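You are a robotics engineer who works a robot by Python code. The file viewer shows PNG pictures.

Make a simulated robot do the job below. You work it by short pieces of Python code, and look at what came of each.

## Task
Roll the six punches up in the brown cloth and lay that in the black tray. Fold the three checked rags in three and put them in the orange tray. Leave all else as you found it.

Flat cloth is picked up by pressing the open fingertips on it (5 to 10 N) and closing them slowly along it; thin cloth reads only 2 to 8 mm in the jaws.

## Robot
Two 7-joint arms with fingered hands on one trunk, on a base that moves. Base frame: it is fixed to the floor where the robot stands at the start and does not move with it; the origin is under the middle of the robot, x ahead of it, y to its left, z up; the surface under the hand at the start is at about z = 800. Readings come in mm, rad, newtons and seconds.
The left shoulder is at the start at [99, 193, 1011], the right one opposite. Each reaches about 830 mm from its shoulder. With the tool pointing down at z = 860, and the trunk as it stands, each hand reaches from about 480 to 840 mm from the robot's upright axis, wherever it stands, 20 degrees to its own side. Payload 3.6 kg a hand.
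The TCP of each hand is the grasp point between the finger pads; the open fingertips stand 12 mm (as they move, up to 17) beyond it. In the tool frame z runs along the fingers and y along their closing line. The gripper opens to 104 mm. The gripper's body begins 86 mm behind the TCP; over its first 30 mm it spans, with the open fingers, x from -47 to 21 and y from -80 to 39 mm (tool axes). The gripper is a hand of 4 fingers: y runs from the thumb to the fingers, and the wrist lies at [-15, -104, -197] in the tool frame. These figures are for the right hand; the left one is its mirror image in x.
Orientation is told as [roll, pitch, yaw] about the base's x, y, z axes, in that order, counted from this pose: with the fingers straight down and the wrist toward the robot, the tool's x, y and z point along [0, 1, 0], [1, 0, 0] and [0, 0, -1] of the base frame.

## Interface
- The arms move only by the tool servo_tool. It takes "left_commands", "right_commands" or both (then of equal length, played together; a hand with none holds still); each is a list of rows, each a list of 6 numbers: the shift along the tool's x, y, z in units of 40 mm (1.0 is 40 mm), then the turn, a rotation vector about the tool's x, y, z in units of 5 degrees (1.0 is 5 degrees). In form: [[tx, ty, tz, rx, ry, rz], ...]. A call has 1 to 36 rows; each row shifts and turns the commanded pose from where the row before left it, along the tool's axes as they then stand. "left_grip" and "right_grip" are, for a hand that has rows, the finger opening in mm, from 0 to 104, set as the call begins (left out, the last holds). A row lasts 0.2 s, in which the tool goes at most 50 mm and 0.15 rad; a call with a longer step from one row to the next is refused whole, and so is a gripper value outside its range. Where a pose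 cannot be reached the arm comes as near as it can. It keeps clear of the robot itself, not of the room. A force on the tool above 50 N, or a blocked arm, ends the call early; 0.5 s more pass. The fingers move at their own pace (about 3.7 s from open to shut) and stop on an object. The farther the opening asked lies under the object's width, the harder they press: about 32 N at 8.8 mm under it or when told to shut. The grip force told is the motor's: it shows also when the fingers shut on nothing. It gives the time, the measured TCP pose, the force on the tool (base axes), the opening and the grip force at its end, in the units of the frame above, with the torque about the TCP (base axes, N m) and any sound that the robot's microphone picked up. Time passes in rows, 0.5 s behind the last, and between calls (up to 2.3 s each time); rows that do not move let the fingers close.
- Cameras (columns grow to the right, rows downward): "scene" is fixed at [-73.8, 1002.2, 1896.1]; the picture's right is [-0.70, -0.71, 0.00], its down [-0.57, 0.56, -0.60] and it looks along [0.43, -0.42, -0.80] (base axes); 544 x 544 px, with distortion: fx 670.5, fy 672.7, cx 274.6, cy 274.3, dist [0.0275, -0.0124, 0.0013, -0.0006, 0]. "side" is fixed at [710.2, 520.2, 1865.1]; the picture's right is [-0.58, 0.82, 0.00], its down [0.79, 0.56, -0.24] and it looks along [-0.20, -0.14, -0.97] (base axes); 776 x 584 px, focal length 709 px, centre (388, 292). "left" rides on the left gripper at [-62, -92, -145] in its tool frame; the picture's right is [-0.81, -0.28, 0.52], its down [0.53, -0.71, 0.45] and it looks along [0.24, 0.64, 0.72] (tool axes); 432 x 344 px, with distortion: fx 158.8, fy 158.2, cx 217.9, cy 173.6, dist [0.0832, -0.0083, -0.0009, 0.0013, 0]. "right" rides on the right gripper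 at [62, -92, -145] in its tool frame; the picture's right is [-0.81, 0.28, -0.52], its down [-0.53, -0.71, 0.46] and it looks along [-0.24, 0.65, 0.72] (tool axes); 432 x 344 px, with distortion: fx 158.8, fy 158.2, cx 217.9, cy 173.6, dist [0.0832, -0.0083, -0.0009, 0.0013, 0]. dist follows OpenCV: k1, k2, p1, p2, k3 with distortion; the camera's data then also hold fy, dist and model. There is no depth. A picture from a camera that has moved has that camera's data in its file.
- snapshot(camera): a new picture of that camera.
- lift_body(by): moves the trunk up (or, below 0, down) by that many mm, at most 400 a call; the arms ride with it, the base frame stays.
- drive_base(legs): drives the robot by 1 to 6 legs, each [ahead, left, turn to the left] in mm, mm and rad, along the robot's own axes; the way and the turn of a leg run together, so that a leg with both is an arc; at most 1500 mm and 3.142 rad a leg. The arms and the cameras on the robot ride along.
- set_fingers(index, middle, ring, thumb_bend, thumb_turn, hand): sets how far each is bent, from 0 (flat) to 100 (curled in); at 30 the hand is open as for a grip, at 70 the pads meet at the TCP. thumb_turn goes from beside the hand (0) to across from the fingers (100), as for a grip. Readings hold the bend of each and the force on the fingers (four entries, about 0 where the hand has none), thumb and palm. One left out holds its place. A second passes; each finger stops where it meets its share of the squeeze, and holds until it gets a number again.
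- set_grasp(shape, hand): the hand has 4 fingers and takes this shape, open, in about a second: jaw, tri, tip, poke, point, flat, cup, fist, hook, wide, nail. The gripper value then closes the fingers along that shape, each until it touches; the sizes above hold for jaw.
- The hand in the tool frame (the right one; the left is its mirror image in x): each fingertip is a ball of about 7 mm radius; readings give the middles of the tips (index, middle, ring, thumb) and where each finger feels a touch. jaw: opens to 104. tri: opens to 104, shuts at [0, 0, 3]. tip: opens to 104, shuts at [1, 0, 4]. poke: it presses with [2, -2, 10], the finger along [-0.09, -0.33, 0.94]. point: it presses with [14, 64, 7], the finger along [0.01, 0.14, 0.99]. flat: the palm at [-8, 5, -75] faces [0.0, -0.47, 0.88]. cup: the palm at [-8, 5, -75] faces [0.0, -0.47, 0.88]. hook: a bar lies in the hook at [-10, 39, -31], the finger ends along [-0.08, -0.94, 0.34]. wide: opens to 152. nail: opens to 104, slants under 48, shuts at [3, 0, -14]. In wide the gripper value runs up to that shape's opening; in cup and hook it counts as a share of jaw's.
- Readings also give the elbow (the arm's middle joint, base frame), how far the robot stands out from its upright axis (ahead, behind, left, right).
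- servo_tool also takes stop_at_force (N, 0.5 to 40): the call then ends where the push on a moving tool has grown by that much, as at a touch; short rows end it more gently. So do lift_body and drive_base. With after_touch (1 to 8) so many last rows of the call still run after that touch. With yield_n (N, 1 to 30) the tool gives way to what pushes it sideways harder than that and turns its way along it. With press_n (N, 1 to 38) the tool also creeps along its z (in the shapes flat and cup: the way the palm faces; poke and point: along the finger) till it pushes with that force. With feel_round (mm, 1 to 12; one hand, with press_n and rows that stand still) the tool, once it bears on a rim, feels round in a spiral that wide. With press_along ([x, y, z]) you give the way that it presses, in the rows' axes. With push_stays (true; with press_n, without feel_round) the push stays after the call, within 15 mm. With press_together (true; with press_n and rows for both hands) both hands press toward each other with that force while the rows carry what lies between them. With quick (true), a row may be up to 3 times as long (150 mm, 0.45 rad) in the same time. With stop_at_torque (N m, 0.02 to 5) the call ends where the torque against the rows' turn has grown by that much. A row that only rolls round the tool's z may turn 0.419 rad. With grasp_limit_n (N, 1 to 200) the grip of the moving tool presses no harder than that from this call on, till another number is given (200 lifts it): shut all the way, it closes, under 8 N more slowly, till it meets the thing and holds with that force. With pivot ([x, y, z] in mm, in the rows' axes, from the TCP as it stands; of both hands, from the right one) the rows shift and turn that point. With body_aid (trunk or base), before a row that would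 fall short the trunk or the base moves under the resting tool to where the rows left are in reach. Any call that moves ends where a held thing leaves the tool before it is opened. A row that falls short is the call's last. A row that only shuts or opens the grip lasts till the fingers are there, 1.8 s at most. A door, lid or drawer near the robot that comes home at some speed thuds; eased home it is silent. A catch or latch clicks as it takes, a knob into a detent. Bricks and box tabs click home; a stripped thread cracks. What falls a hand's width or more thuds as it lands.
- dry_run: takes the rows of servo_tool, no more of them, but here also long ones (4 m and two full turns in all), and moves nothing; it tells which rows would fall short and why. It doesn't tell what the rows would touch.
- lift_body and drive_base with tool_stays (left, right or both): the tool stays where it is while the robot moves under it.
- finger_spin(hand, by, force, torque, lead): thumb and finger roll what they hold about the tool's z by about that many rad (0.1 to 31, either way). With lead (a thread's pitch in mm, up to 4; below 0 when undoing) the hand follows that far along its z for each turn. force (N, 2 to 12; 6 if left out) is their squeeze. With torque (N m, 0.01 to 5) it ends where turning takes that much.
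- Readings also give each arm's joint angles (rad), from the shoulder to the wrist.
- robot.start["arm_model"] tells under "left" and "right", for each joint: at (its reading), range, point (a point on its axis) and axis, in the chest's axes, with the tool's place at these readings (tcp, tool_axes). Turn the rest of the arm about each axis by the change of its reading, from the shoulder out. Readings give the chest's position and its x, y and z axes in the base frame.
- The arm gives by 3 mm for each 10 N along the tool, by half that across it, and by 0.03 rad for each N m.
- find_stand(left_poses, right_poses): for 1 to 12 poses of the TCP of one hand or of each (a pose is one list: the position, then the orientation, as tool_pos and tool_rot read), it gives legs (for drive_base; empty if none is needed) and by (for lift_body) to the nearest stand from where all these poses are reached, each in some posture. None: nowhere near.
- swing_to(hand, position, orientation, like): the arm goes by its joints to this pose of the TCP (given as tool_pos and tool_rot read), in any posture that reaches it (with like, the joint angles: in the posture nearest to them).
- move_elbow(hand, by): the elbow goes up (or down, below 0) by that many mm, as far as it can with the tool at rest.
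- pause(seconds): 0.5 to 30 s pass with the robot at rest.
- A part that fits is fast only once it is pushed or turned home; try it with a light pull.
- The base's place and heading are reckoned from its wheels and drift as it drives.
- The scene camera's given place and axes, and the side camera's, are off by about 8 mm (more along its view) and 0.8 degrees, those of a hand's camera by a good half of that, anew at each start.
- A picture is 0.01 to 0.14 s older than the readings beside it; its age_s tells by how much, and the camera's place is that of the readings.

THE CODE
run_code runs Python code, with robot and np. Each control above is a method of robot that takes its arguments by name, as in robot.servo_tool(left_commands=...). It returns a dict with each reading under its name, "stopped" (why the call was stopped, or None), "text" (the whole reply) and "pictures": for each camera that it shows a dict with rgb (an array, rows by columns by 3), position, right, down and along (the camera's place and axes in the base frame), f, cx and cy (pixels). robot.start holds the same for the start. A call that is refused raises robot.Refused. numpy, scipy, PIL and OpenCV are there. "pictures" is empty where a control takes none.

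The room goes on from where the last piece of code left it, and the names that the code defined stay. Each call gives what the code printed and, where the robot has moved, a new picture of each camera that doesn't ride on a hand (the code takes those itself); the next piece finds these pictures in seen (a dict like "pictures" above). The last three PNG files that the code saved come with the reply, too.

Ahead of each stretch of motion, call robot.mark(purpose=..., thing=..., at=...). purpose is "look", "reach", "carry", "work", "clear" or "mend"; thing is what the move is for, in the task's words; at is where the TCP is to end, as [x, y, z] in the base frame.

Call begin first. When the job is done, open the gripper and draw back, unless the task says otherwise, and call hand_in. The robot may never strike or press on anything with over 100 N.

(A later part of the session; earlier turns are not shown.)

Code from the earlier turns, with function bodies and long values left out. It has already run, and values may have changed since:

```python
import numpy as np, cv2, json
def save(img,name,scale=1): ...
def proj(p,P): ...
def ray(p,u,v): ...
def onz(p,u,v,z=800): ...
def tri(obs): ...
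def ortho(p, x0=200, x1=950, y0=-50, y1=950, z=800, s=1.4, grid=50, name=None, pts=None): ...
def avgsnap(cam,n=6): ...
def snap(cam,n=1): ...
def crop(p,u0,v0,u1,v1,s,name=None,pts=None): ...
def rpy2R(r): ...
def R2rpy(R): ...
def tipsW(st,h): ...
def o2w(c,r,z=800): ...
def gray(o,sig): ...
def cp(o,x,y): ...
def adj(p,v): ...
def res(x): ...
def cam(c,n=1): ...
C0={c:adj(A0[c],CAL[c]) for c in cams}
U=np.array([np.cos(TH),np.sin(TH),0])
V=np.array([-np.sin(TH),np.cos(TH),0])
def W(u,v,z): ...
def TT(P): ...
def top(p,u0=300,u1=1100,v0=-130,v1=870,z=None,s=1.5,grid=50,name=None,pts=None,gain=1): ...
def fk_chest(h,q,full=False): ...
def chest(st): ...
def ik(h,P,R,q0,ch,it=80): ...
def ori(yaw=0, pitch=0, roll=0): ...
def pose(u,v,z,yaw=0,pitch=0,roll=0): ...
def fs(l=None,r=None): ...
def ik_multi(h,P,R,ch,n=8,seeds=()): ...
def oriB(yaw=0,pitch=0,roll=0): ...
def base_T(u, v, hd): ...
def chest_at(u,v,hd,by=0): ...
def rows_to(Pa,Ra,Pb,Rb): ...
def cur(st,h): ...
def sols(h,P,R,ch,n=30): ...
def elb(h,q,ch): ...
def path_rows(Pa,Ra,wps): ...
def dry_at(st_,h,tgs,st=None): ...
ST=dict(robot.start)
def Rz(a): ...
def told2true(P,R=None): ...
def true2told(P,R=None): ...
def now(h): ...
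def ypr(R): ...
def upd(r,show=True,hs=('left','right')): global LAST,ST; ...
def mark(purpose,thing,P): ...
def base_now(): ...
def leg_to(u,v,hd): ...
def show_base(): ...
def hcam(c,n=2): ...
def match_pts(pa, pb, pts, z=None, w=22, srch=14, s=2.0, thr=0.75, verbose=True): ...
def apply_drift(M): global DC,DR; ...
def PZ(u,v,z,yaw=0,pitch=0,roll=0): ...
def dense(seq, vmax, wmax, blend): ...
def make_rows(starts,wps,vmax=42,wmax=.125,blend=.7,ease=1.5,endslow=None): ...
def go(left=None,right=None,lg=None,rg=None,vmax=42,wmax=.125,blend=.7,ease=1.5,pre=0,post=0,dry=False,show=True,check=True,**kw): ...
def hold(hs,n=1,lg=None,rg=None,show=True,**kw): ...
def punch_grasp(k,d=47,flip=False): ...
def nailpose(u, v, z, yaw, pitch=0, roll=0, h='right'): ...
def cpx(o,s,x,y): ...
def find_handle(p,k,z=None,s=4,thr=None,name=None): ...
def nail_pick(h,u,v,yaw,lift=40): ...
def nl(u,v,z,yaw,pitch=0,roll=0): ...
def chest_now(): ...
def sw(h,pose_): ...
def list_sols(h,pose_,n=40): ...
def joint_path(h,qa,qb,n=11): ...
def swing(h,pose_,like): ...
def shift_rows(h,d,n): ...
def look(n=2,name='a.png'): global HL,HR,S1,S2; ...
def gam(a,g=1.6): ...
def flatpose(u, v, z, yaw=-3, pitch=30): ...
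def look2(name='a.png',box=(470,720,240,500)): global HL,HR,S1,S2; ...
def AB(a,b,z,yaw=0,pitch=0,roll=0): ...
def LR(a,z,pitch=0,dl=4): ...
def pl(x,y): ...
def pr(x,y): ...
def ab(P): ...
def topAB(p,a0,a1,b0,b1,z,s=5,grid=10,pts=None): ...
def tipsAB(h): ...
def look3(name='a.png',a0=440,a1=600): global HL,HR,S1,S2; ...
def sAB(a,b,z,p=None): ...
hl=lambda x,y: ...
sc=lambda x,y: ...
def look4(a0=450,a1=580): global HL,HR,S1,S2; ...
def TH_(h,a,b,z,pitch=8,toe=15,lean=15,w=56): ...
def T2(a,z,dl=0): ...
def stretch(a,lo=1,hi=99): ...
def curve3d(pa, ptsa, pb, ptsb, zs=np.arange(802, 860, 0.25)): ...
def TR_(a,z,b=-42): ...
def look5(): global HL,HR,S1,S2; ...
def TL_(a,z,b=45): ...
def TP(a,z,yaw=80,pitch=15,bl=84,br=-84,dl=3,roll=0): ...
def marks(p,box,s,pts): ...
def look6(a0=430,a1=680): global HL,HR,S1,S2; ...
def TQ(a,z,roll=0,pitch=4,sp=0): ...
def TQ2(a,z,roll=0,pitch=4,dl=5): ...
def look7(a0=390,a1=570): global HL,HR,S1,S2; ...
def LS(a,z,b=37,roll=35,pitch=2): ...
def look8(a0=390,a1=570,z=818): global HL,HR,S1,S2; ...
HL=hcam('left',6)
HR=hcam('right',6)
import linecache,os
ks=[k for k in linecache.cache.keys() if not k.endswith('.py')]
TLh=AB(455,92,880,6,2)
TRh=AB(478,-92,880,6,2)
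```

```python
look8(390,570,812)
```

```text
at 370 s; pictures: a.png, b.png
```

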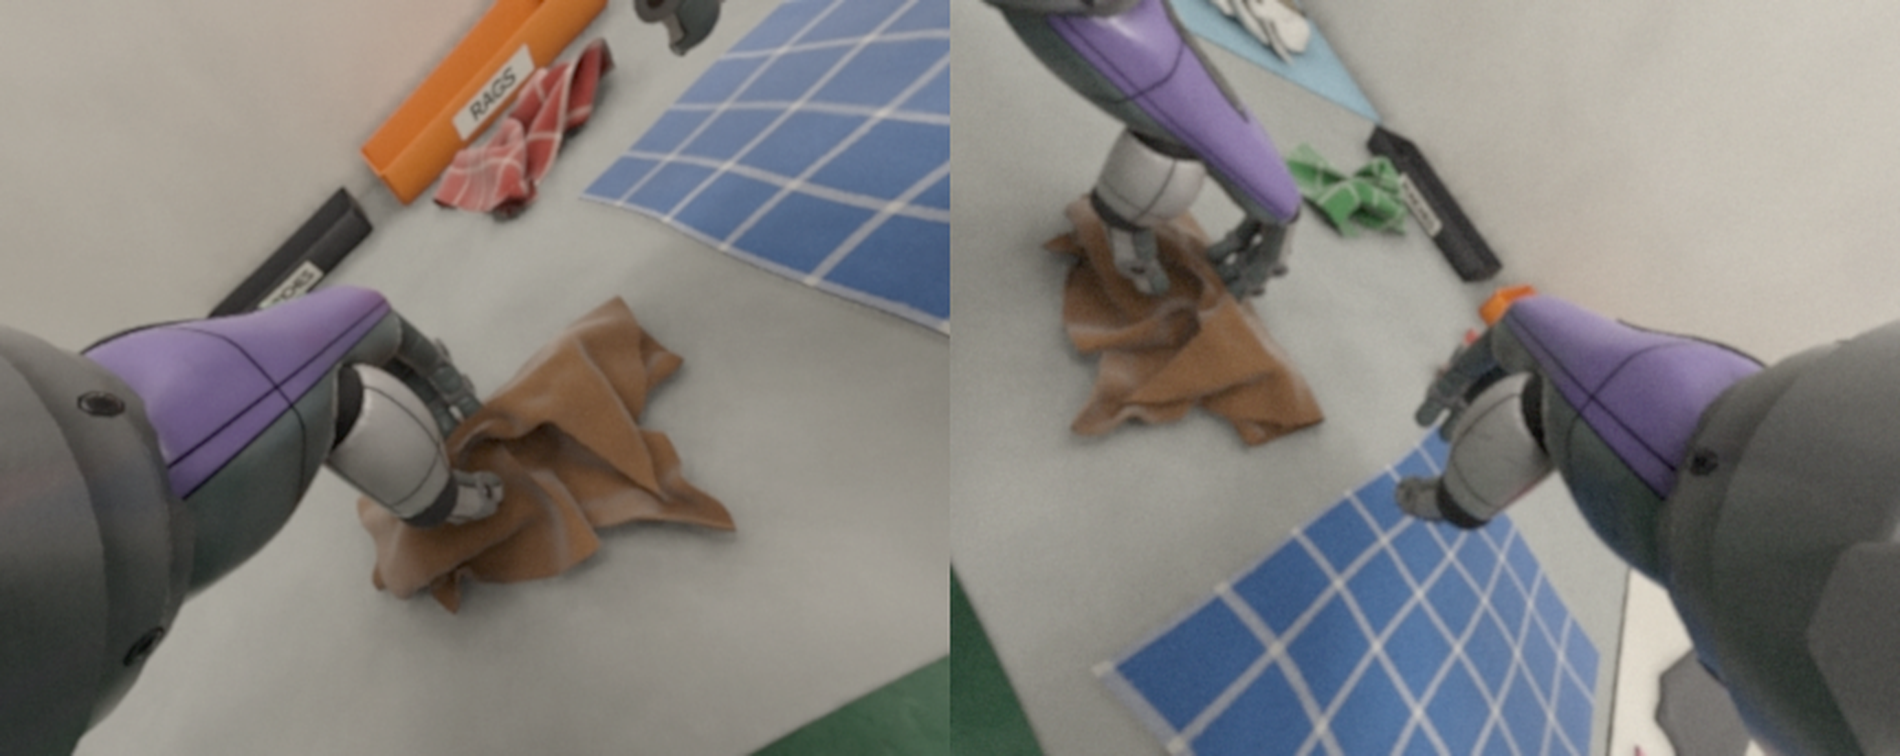

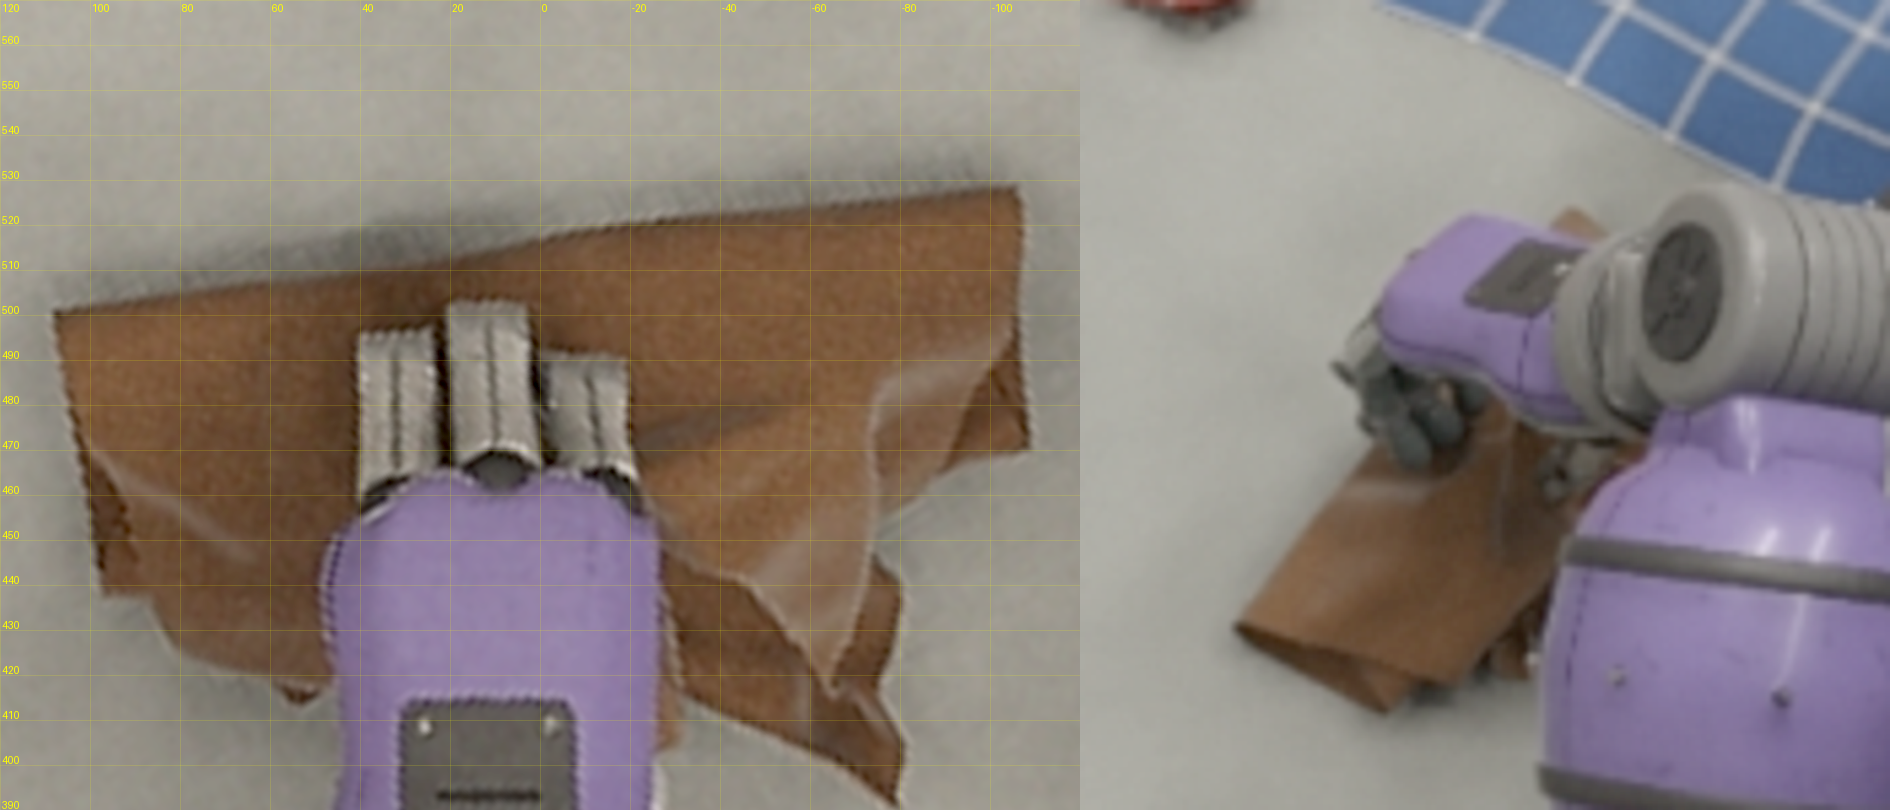

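```python
S1=cam('side',6);S2=cam('scene',6);HR=hcam('right',6)
save(np.hstack([top(S1,400,540,420,500,z=808,s=6.5,grid=10,gain=1.6),top(S2,400,540,420,500,z=808,s=6.5,grid=10,gain=1.6),top(S1,400,540,245,325,z=808,s=6.5,grid=10,gain=1.6),top(HR,400,540,245,325,z=808,s=6.5,grid=10,gain=1.6)]),'a.png')
```

```text
at 370 s; pictures: none, as the robot has not moved
```

View a.png

```text
The path a.png is not an absolute path, it should start with `/`. Maybe you meant /a.png?
```

```python
im_=np.hstack([top(S1,400,540,420,500,z=808,s=6,grid=10,gain=1.6),top(S2,400,540,420,500,z=808,s=6,grid=10,gain=1.6),top(S1,400,540,245,325,z=808,s=6,grid=10,gain=1.6),top(HR,400,540,245,325,z=808,s=6,grid=10,gain=1.6)])
print(im_.shape)
save(im_,'b.png')
```

```text
(840, 1920, 3)
at 370 s; pictures: b.png
```

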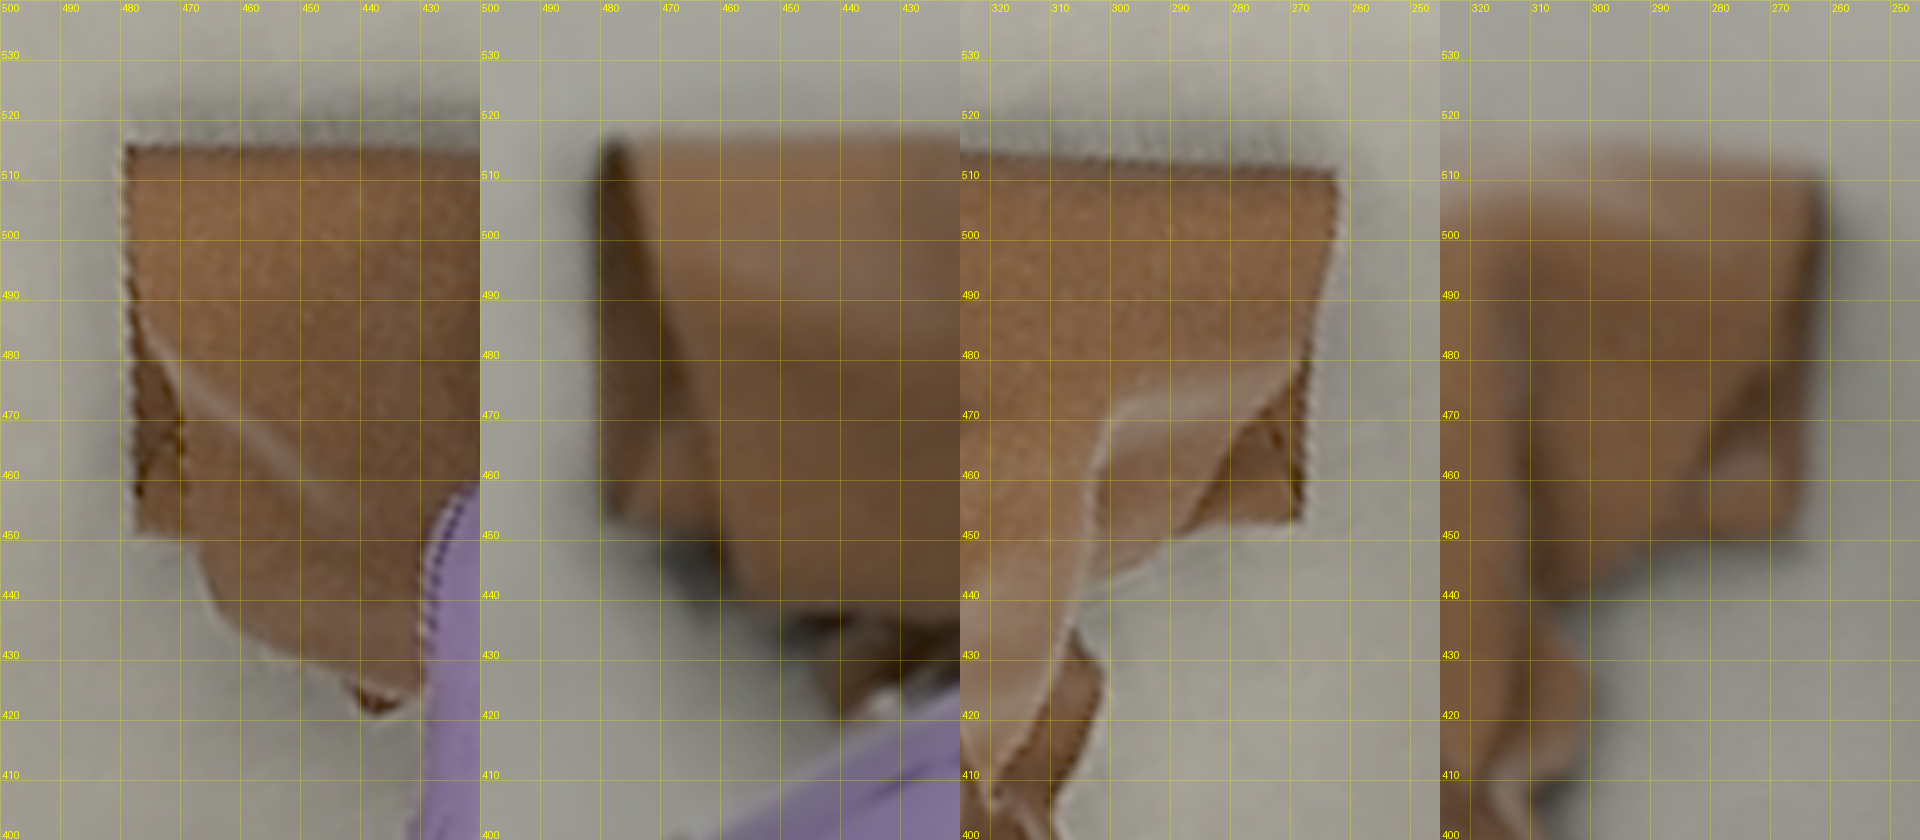

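```python
Lw=[PZ(467,385,872,-7,3),PZ(470,490,862,0,10),PZ(473,487,824,0,12),PZ(473,461,821.5,0,12),PZ(473,461,817,0,5)]
Rw=[PZ(481,215,905,24,7,-4),PZ(483,268,875,6,3),PZ(483,279,850,0,1.5),PZ(483,279,832,0,1.5),PZ(483,279,820,0,1.5)]
mark('reach','the two ends of the rolled brown cloth',Lw[-1][0])
if not go(left=Lw,right=Rw,vmax=22,wmax=.08,blend=.4,dry=True):
    go(left=Lw,right=Rw,vmax=22,wmax=.08,blend=.4,lg=46,rg=28)
    look8(390,570,812)
    print(tipsW(ST,'left') if False else '')
```

```text
13 rows ok
t 373.0 stopped: None
  left uvz [473.4 461.4 816.5] ypr [-0.1  4.9 -0.2] w 44.7 g 0.1 F [-1.1 -0.5 -0.1] ff [0.0, 0.0, 0.0, 0.0, 0.0, 0.1] elb [195. 700. 906.] q [0.654, 0.424, -0.792, 2.22, -0.113, -1.557, 0.876]
  right uvz [482.3 279.5 820.1] ypr [0.1 1.2 0. ] w 27.5 g 0.1 F [-0.2 -0.5  0.1] ff [0.0, 0.1, 0.0, 0.0, 0.0, 0.0] elb [246.   7. 985.] q [0.958, 0.77, -1.028, 2.238, 0.215, -1.475, 1.157]
  extra {"left joints allow a turn about the tool's z of": [4.538, -0.873], "right joints allow a turn about the tool's z of": [0.698, -4.363]}
at 373 s; pictures: scene, side, a.png, b.png
```

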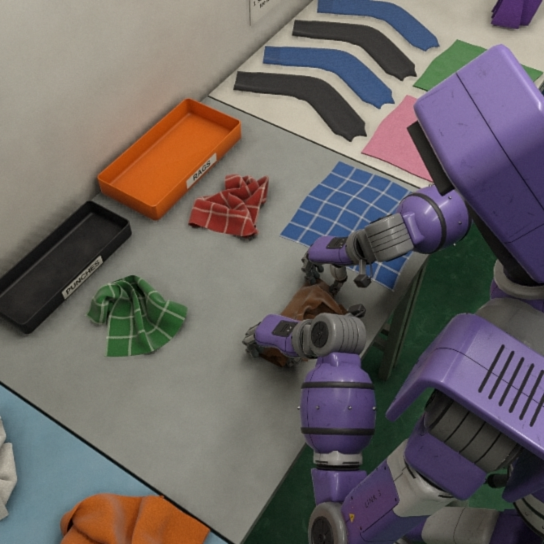

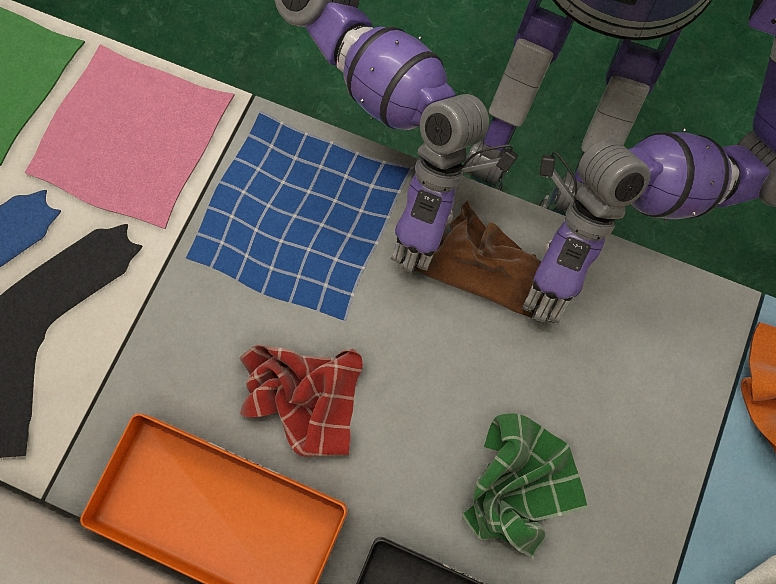

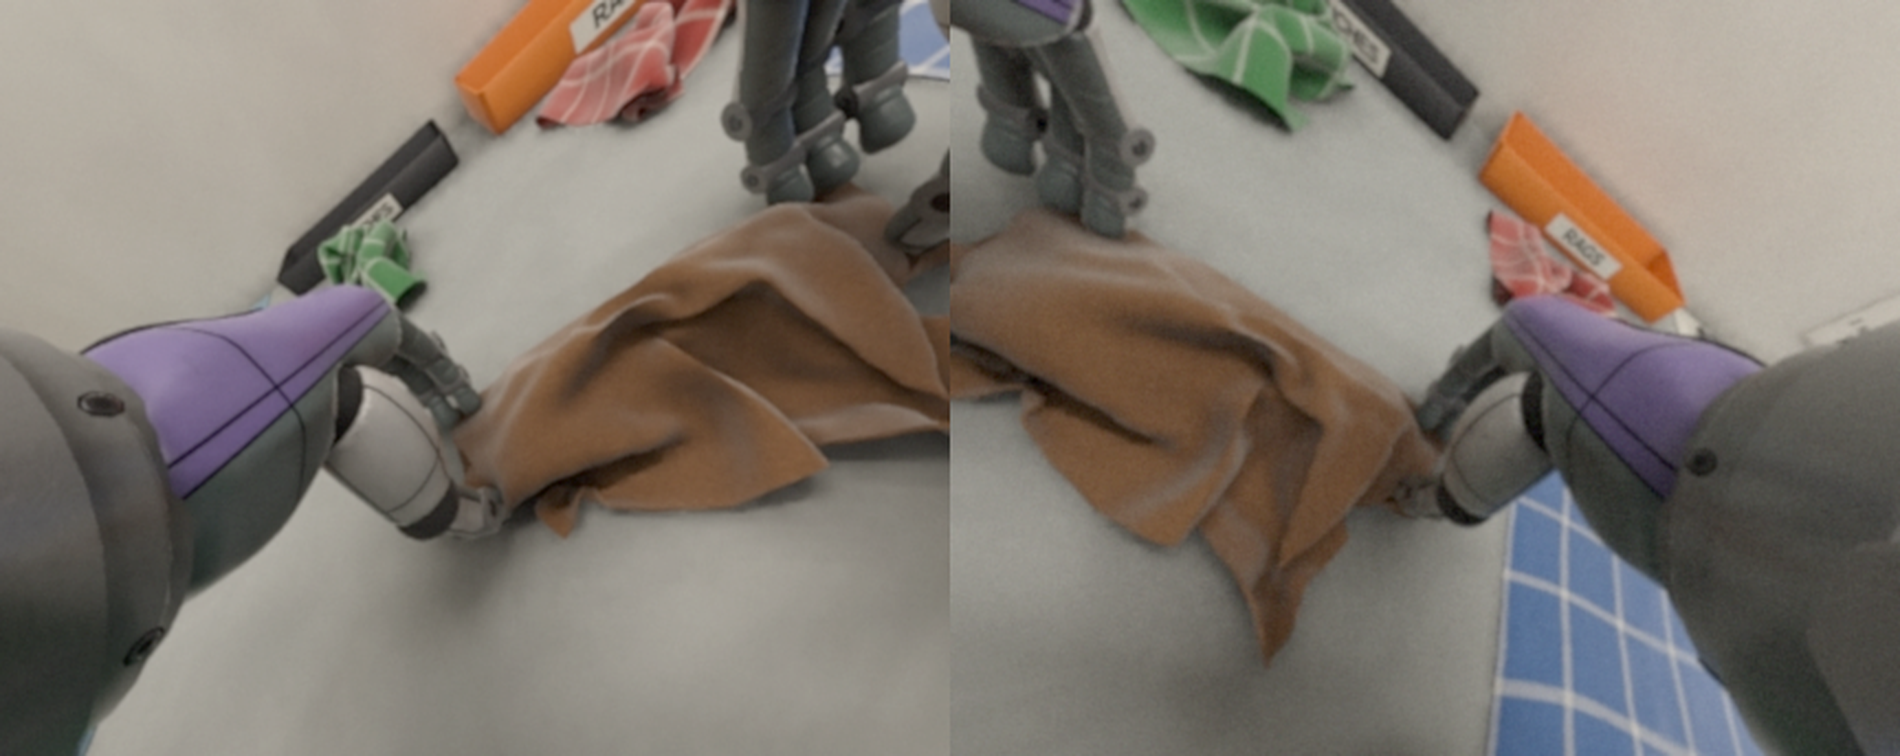

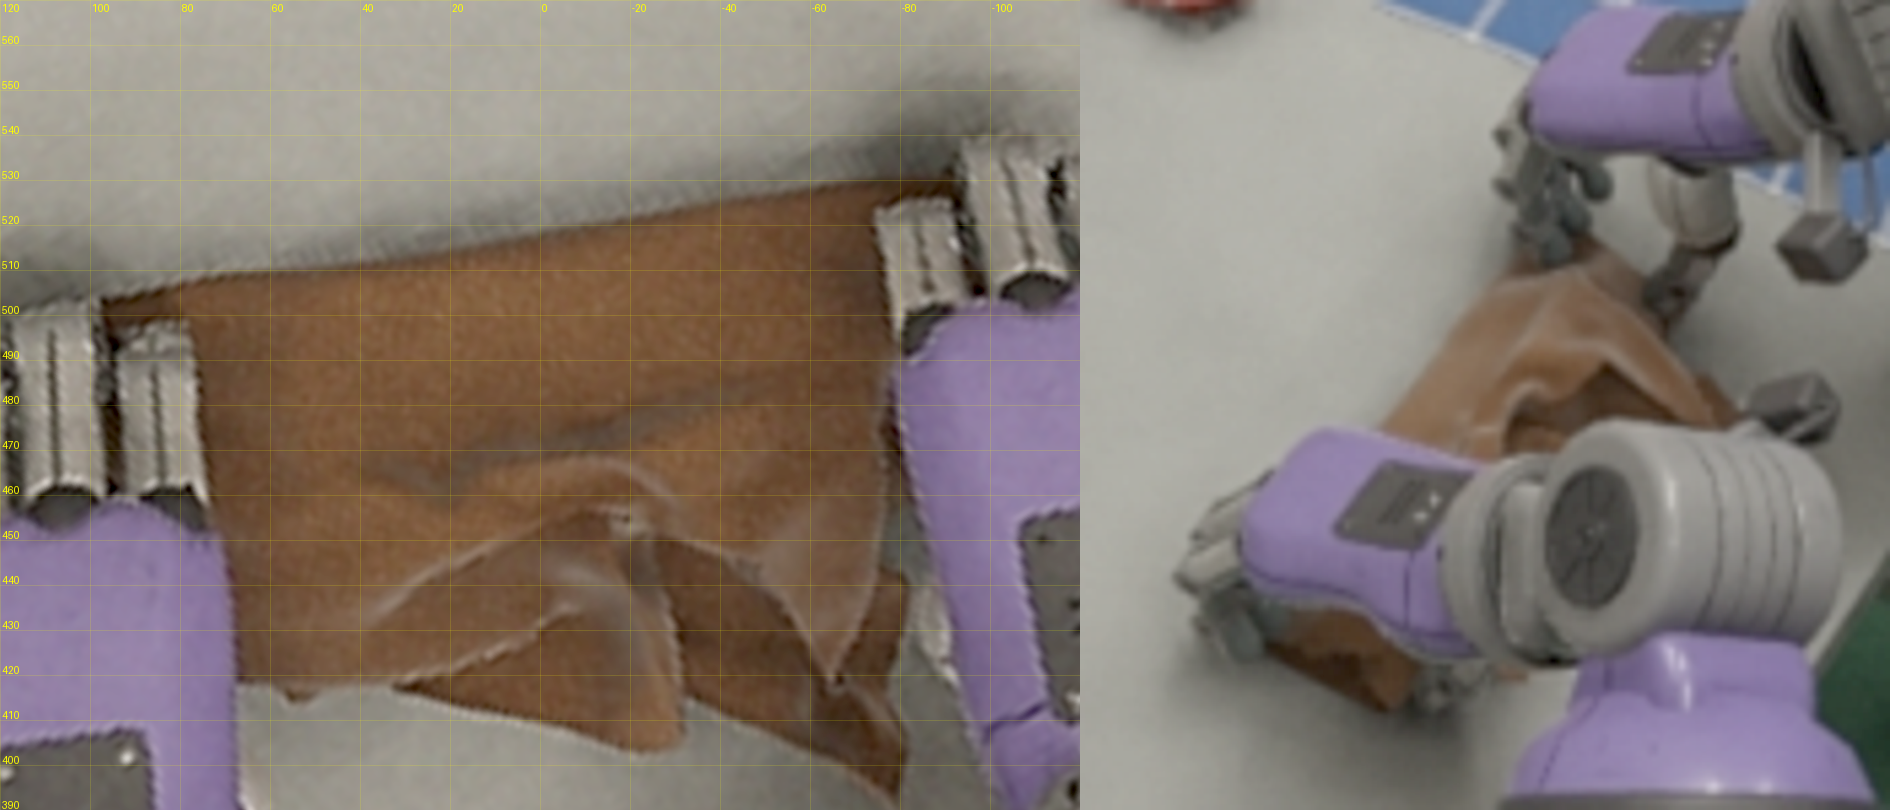

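```python
hold(['left','right'],5,press_n=6)
r=upd(robot.servo_tool(left_commands=shift_rows('left',U*8-V*2,8)+[[0.]*6]*3,right_commands=shift_rows('right',V*1,8)+[[0.]*6]*3,left_grip=0,right_grip=0,press_n=5,grasp_limit_n=25))
for h in('left','right'):print(ST[h+'_fingertips'],ST[h+'_bend'])
look8(390,570,812)
```

```text
t 374.5 stopped: None
  left uvz [473.5 461.6 814.3] ypr [-0.2  4.5  0.1] w 45.1 g 0.1 F [-1.   0.1  6.9] ff [0.0, 0.1, 0.0, 0.1, 6.6, 0.0] elb [196. 699. 906.] q [0.658, 0.421, -0.792, 2.21, -0.108, -1.559, 0.871]
  right uvz [482.8 279.8 813.6] ypr [0.1 1.3 0.1] w 27.1 g 0.0 F [-0.1 -0.5  7.1] ff [0.1, 0.1, 0.0, 0.0, 0.0, 0.1] elb [244.   7. 983.] q [0.946, 0.766, -1.031, 2.22, 0.199, -1.456, 1.159]
  extra {'left_mean force': [-1.14, -0.5, 4.93], 'left_touch': [None, None, None, [-2.7, -34.1, 12.3]], 'right_mean force': [-0.03, -0.42, 2.95], "left joints allow a turn about the tool's z of": [4.538, -0.873], "right joints allow a turn about the tool's z of": [0.698, -4.363]}
t 377.0 stopped: None
  left uvz [481.4 459.5 813.9] ypr [-0.1  4.7  0.1] w 0.0 g 24.8 F [-1.9 -0.4  3.2] ff [0.0, 0.0, 0.0, 0.1, 0.0, 0.1] elb [202. 696. 906.] q [0.674, 0.407, -0.791, 2.185, -0.106, -1.55, 0.866]
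  right uvz [482.7 280.7 814.7] ypr [0.1 1.4 0.2] w 0.0 g 25.3 F [-0.8  0.1  4.1] ff [0.0, 0.0, 0.0, 0.0, 0.0, 0.0] elb [244.   7. 982.] q [0.948, 0.764, -1.03, 2.222, 0.201, -1.459, 1.159]
  extra {'left_mean force': [-2.23, -1.36, 4.73], 'right_mean force': [-0.82, 0.13, 4.82], "left joints allow a turn about the tool's z of": [4.538, -0.873], "right joints allow a turn about the tool's z of": [0.698, -4.363]}
[[-7.0, 2.7, 3.6], [12.0, -0.7, 3.1], [26.8, 0.6, -0.2], [0.5, -12.9, 3.8]] [70.0, 72.0, 72.0, 68.0, 100.0]
[[6.0, 3.9, 3.3], [-9.1, 2.0, 4.3], [-28.2, 0.0, -0.1], [-0.5, -8.6, 4.4]] [68.0, 71.0, 72.0, 70.0, 100.0]
at 377 s; pictures: scene, side, a.png, b.png
```

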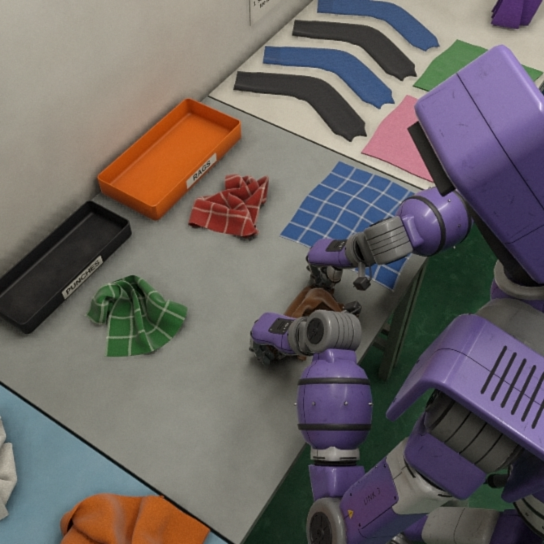

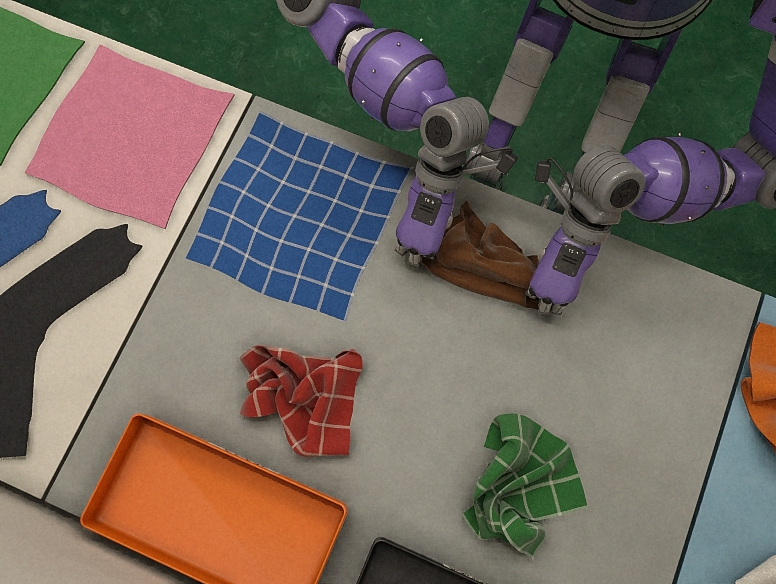

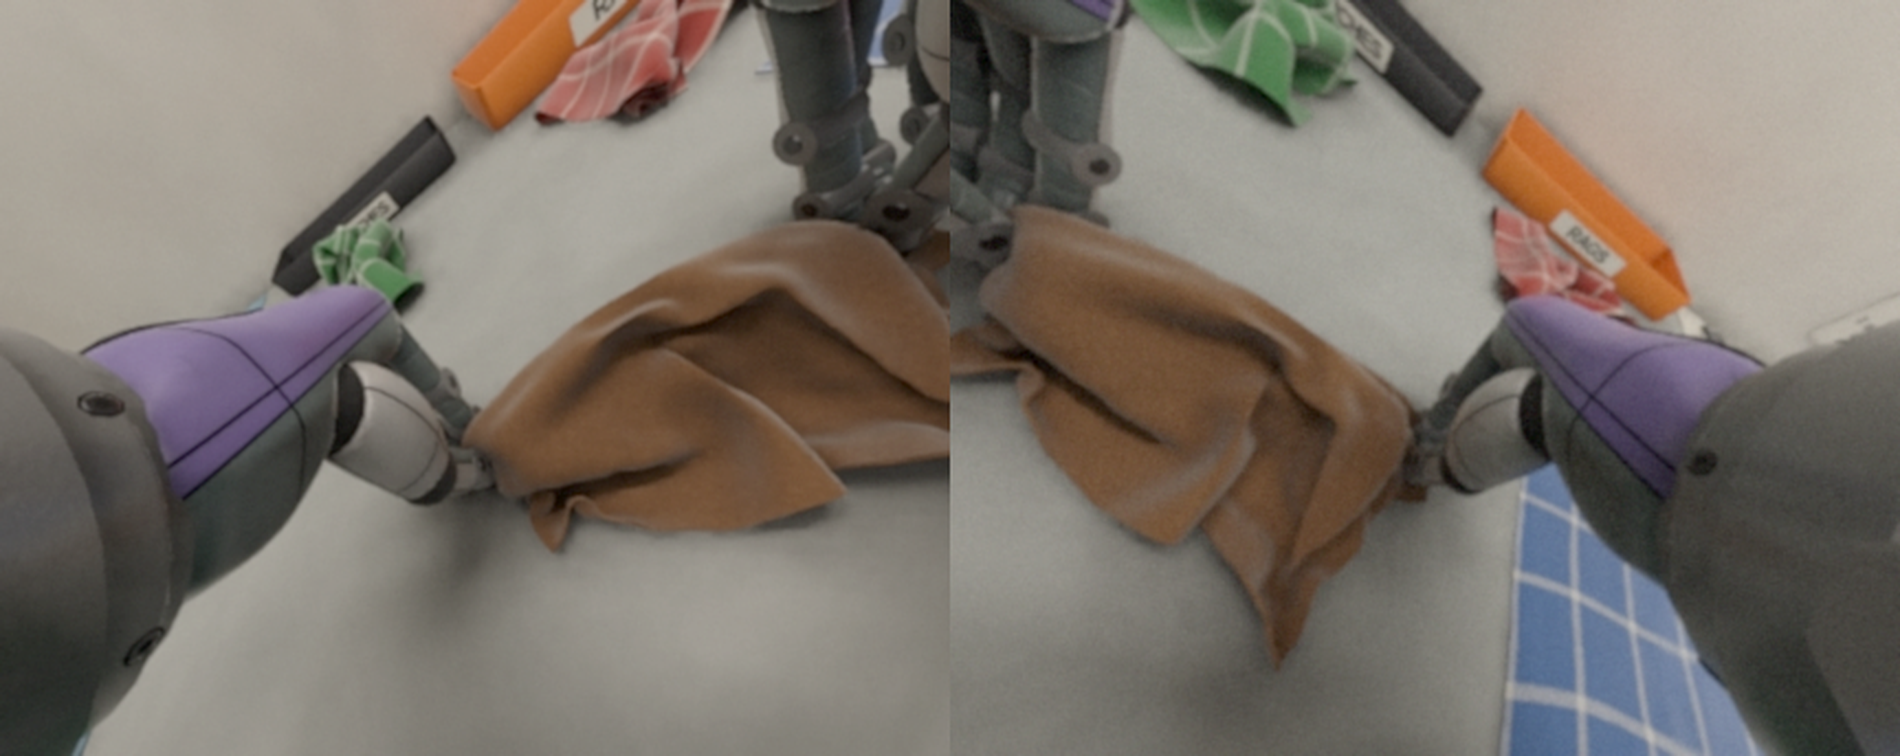

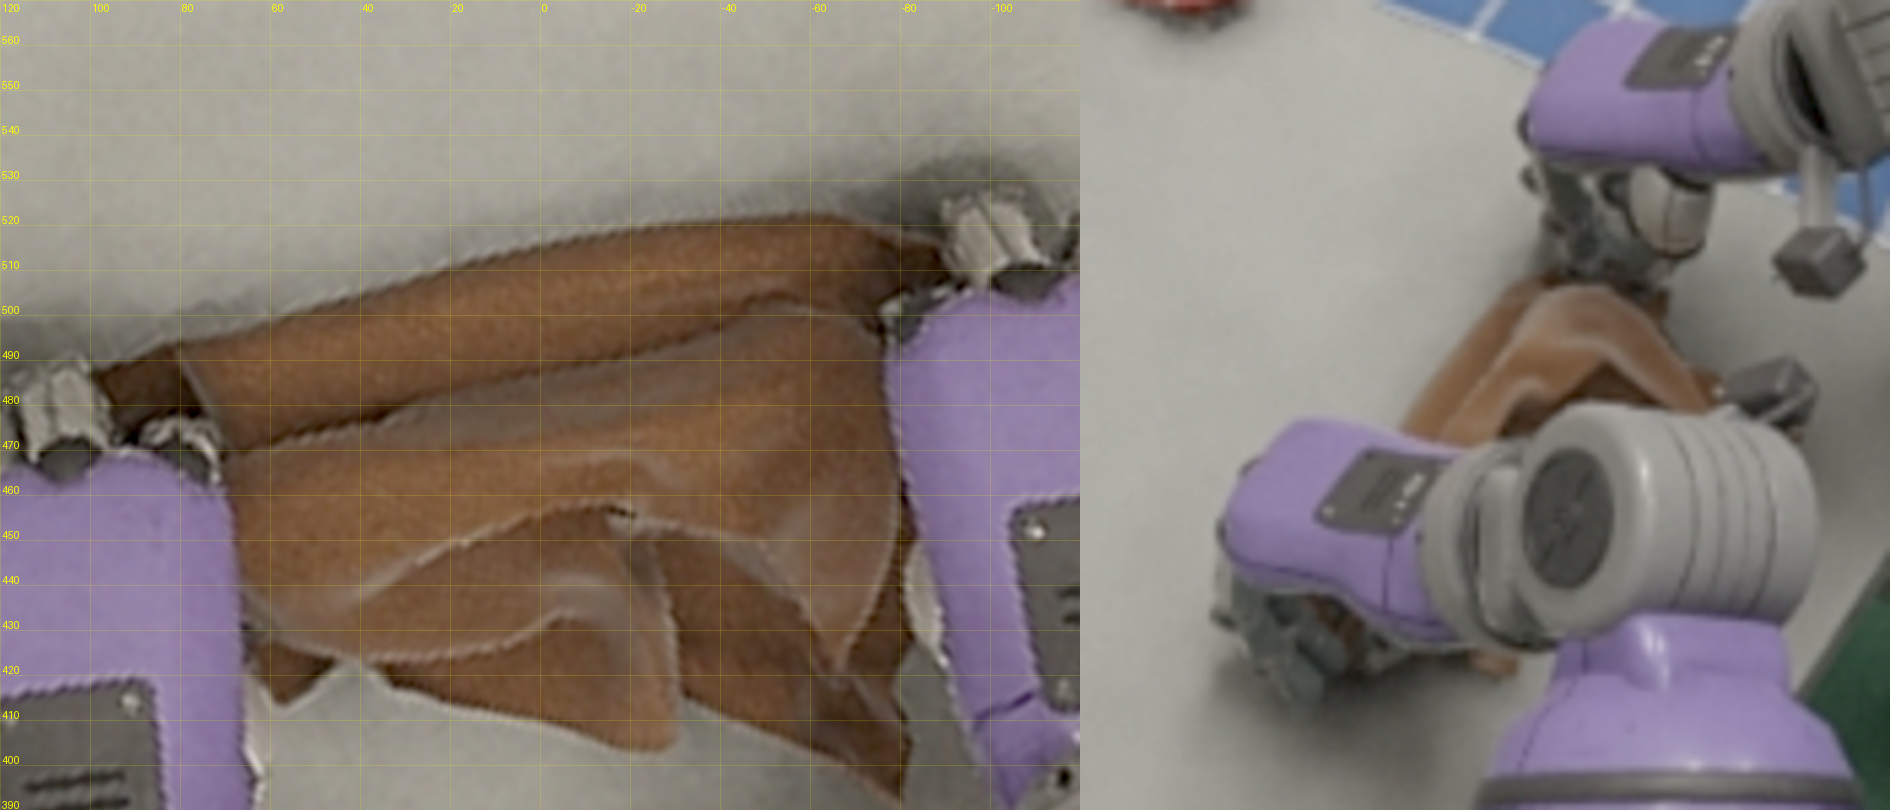

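```python
mark('carry','the rolled brown cloth with the six punches',W(482,452,846))
go(left=[PZ(481.5,458,826,0,4.5),PZ(482,452,846,0,4.5)],right=[PZ(482.7,282,826,0,1.4),PZ(482.5,287,846,0,1.4)],vmax=7,post=2)
look8(390,570,825)
```

```text
t 379.1 stopped: None
  left uvz [482.5 452.4 843.9] ypr [-0.1  4.7  0.2] w 0.0 g 25.5 F [-1.  -0.5 -1.9] ff [0.0, 0.0, 0.0, 0.0, 0.1, 0.1] elb [217. 683. 907.] q [0.723, 0.365, -0.78, 2.236, -0.091, -1.662, 0.831]
  right uvz [482.5 286.7 843.3] ypr [0.1 1.3 0.1] w 0.0 g 25.1 F [-0.  -0.1 -0.7] ff [0.0, 0.0, 0.1, 0.1, 0.0, 0.0] elb [255.  13. 985.] q [0.99, 0.744, -1.0, 2.279, 0.251, -1.557, 1.141]
  extra {'left_mean force': [-0.92, -0.63, -1.7], 'right_mean force': [-0.08, -0.19, -0.66], "left joints allow a turn about the tool's z of": [4.538, -0.698], "right joints allow a turn about the tool's z of": [0.524, -4.363]}
at 379 s; pictures: scene, side, a.png, b.png
```

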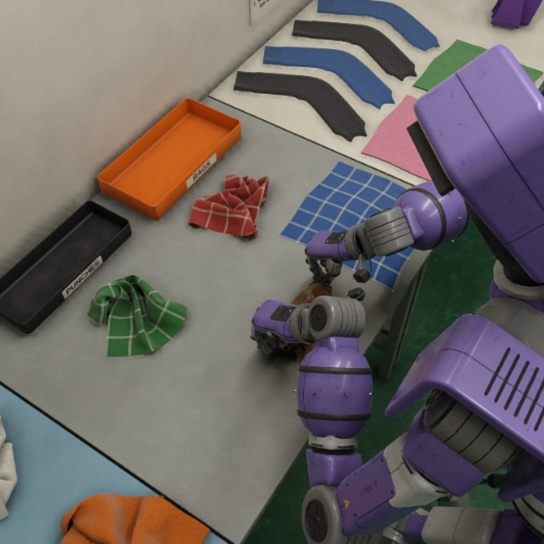

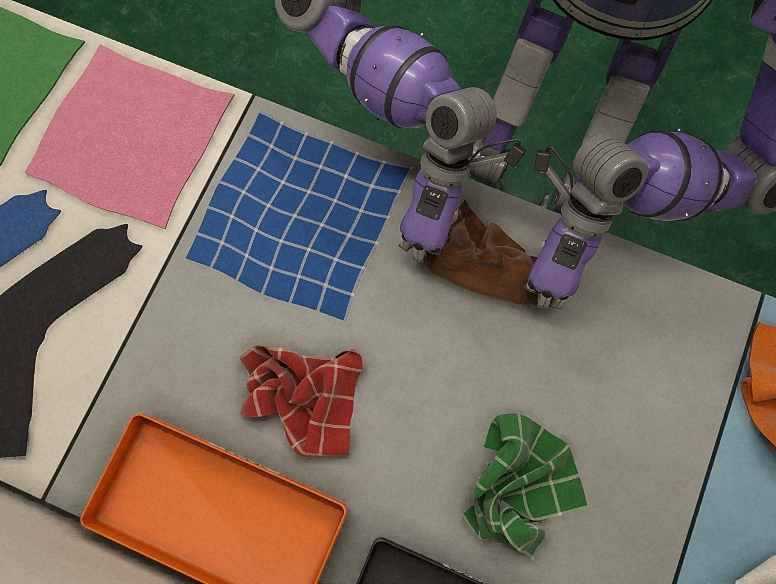

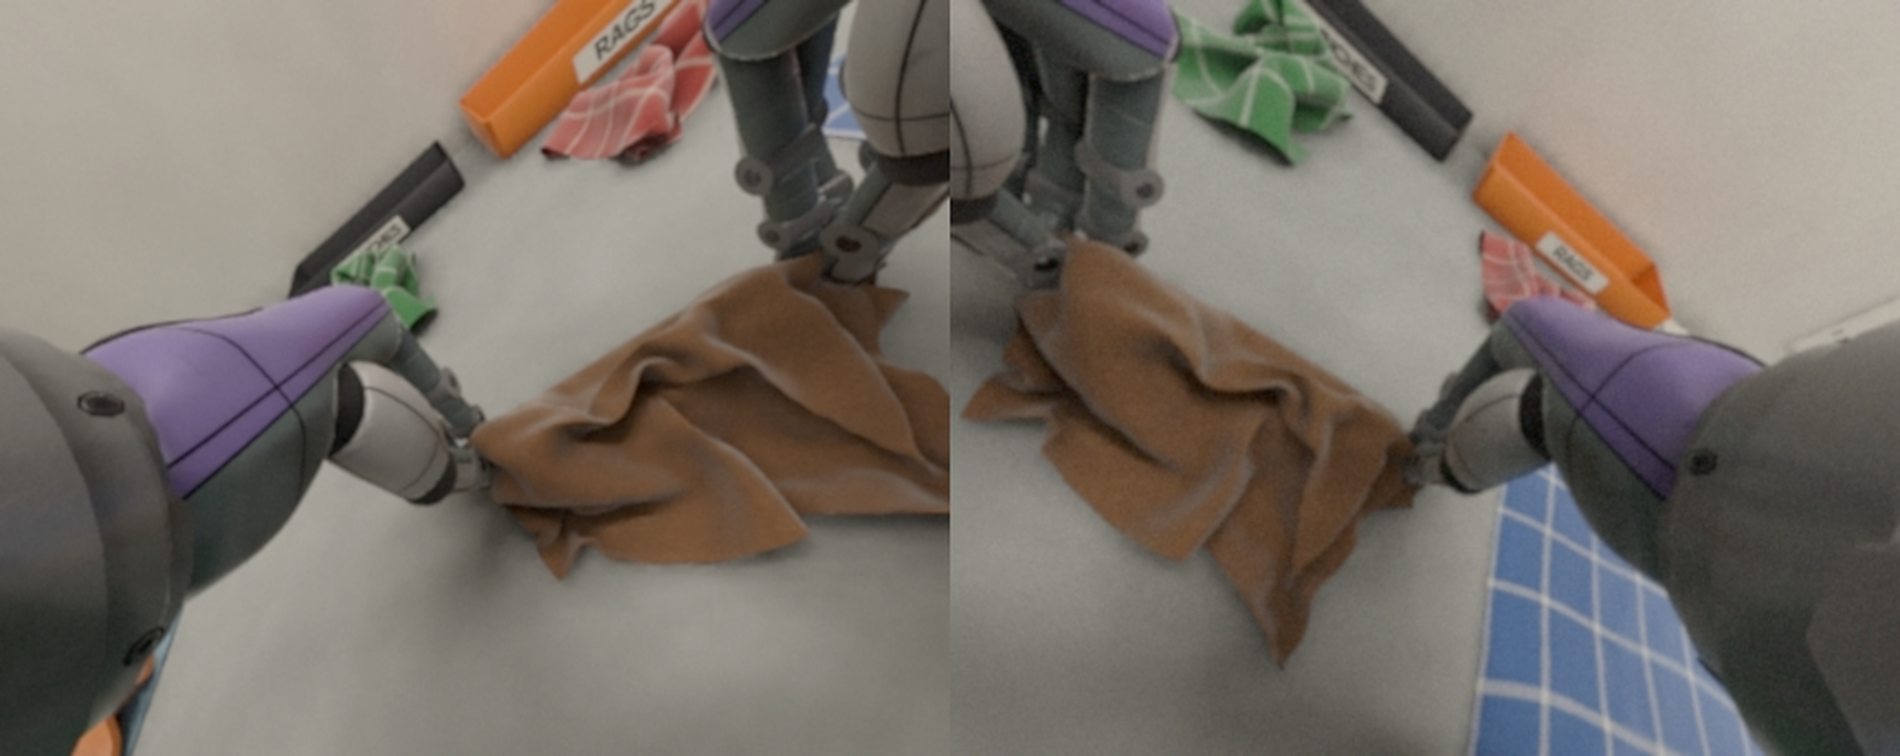

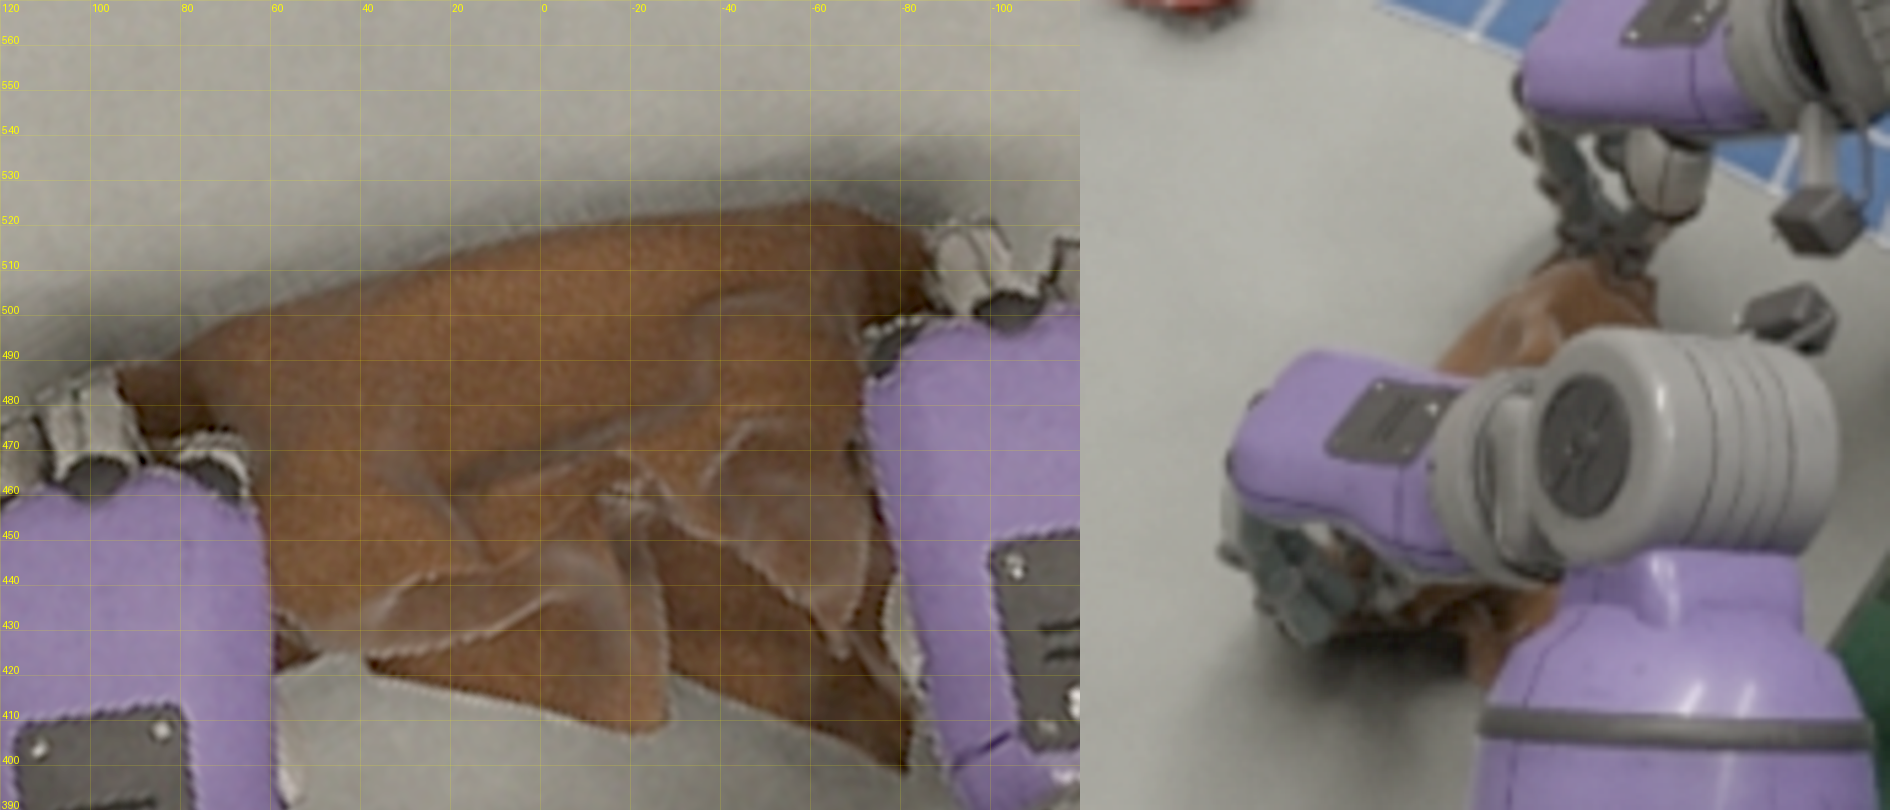

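```python
mark('carry','the rolled brown cloth with the six punches',W(482,452,864))
go(left=[PZ(482,452,862,0,4.5)],right=[PZ(482.5,287,864,0,1.4)],vmax=6,post=2)
look8(390,570,835)
```

```text
t 380.6 stopped: None
  left uvz [482.1 452.  860.9] ypr [-0.   4.3  0. ] w 0.0 g 25.0 F [-0.9 -0.7 -3.3] ff [0.0, 0.0, 0.0, 0.0, 0.1, 0.0] elb [225. 679. 908.] q [0.75, 0.349, -0.761, 2.267, -0.065, -1.724, 0.812]
  right uvz [482.6 287.2 862.8] ypr [ 0.1  1.3 -0. ] w 0.0 g 24.5 F [-0.  -0.1 -2.3] ff [0.1, 0.0, 0.0, 0.0, 0.0, 0.0] elb [263.  13. 989.] q [1.019, 0.737, -0.974, 2.314, 0.293, -1.616, 1.131]
  extra {'left_mean force': [-0.72, -0.71, -3.33], 'right_mean force': [0.02, -0.17, -2.46], "left joints allow a turn about the tool's z of": [4.538, -0.698], "right joints allow a turn about the tool's z of": [0.524, -4.363]}
at 381 s; pictures: scene, side, a.png, b.png
```

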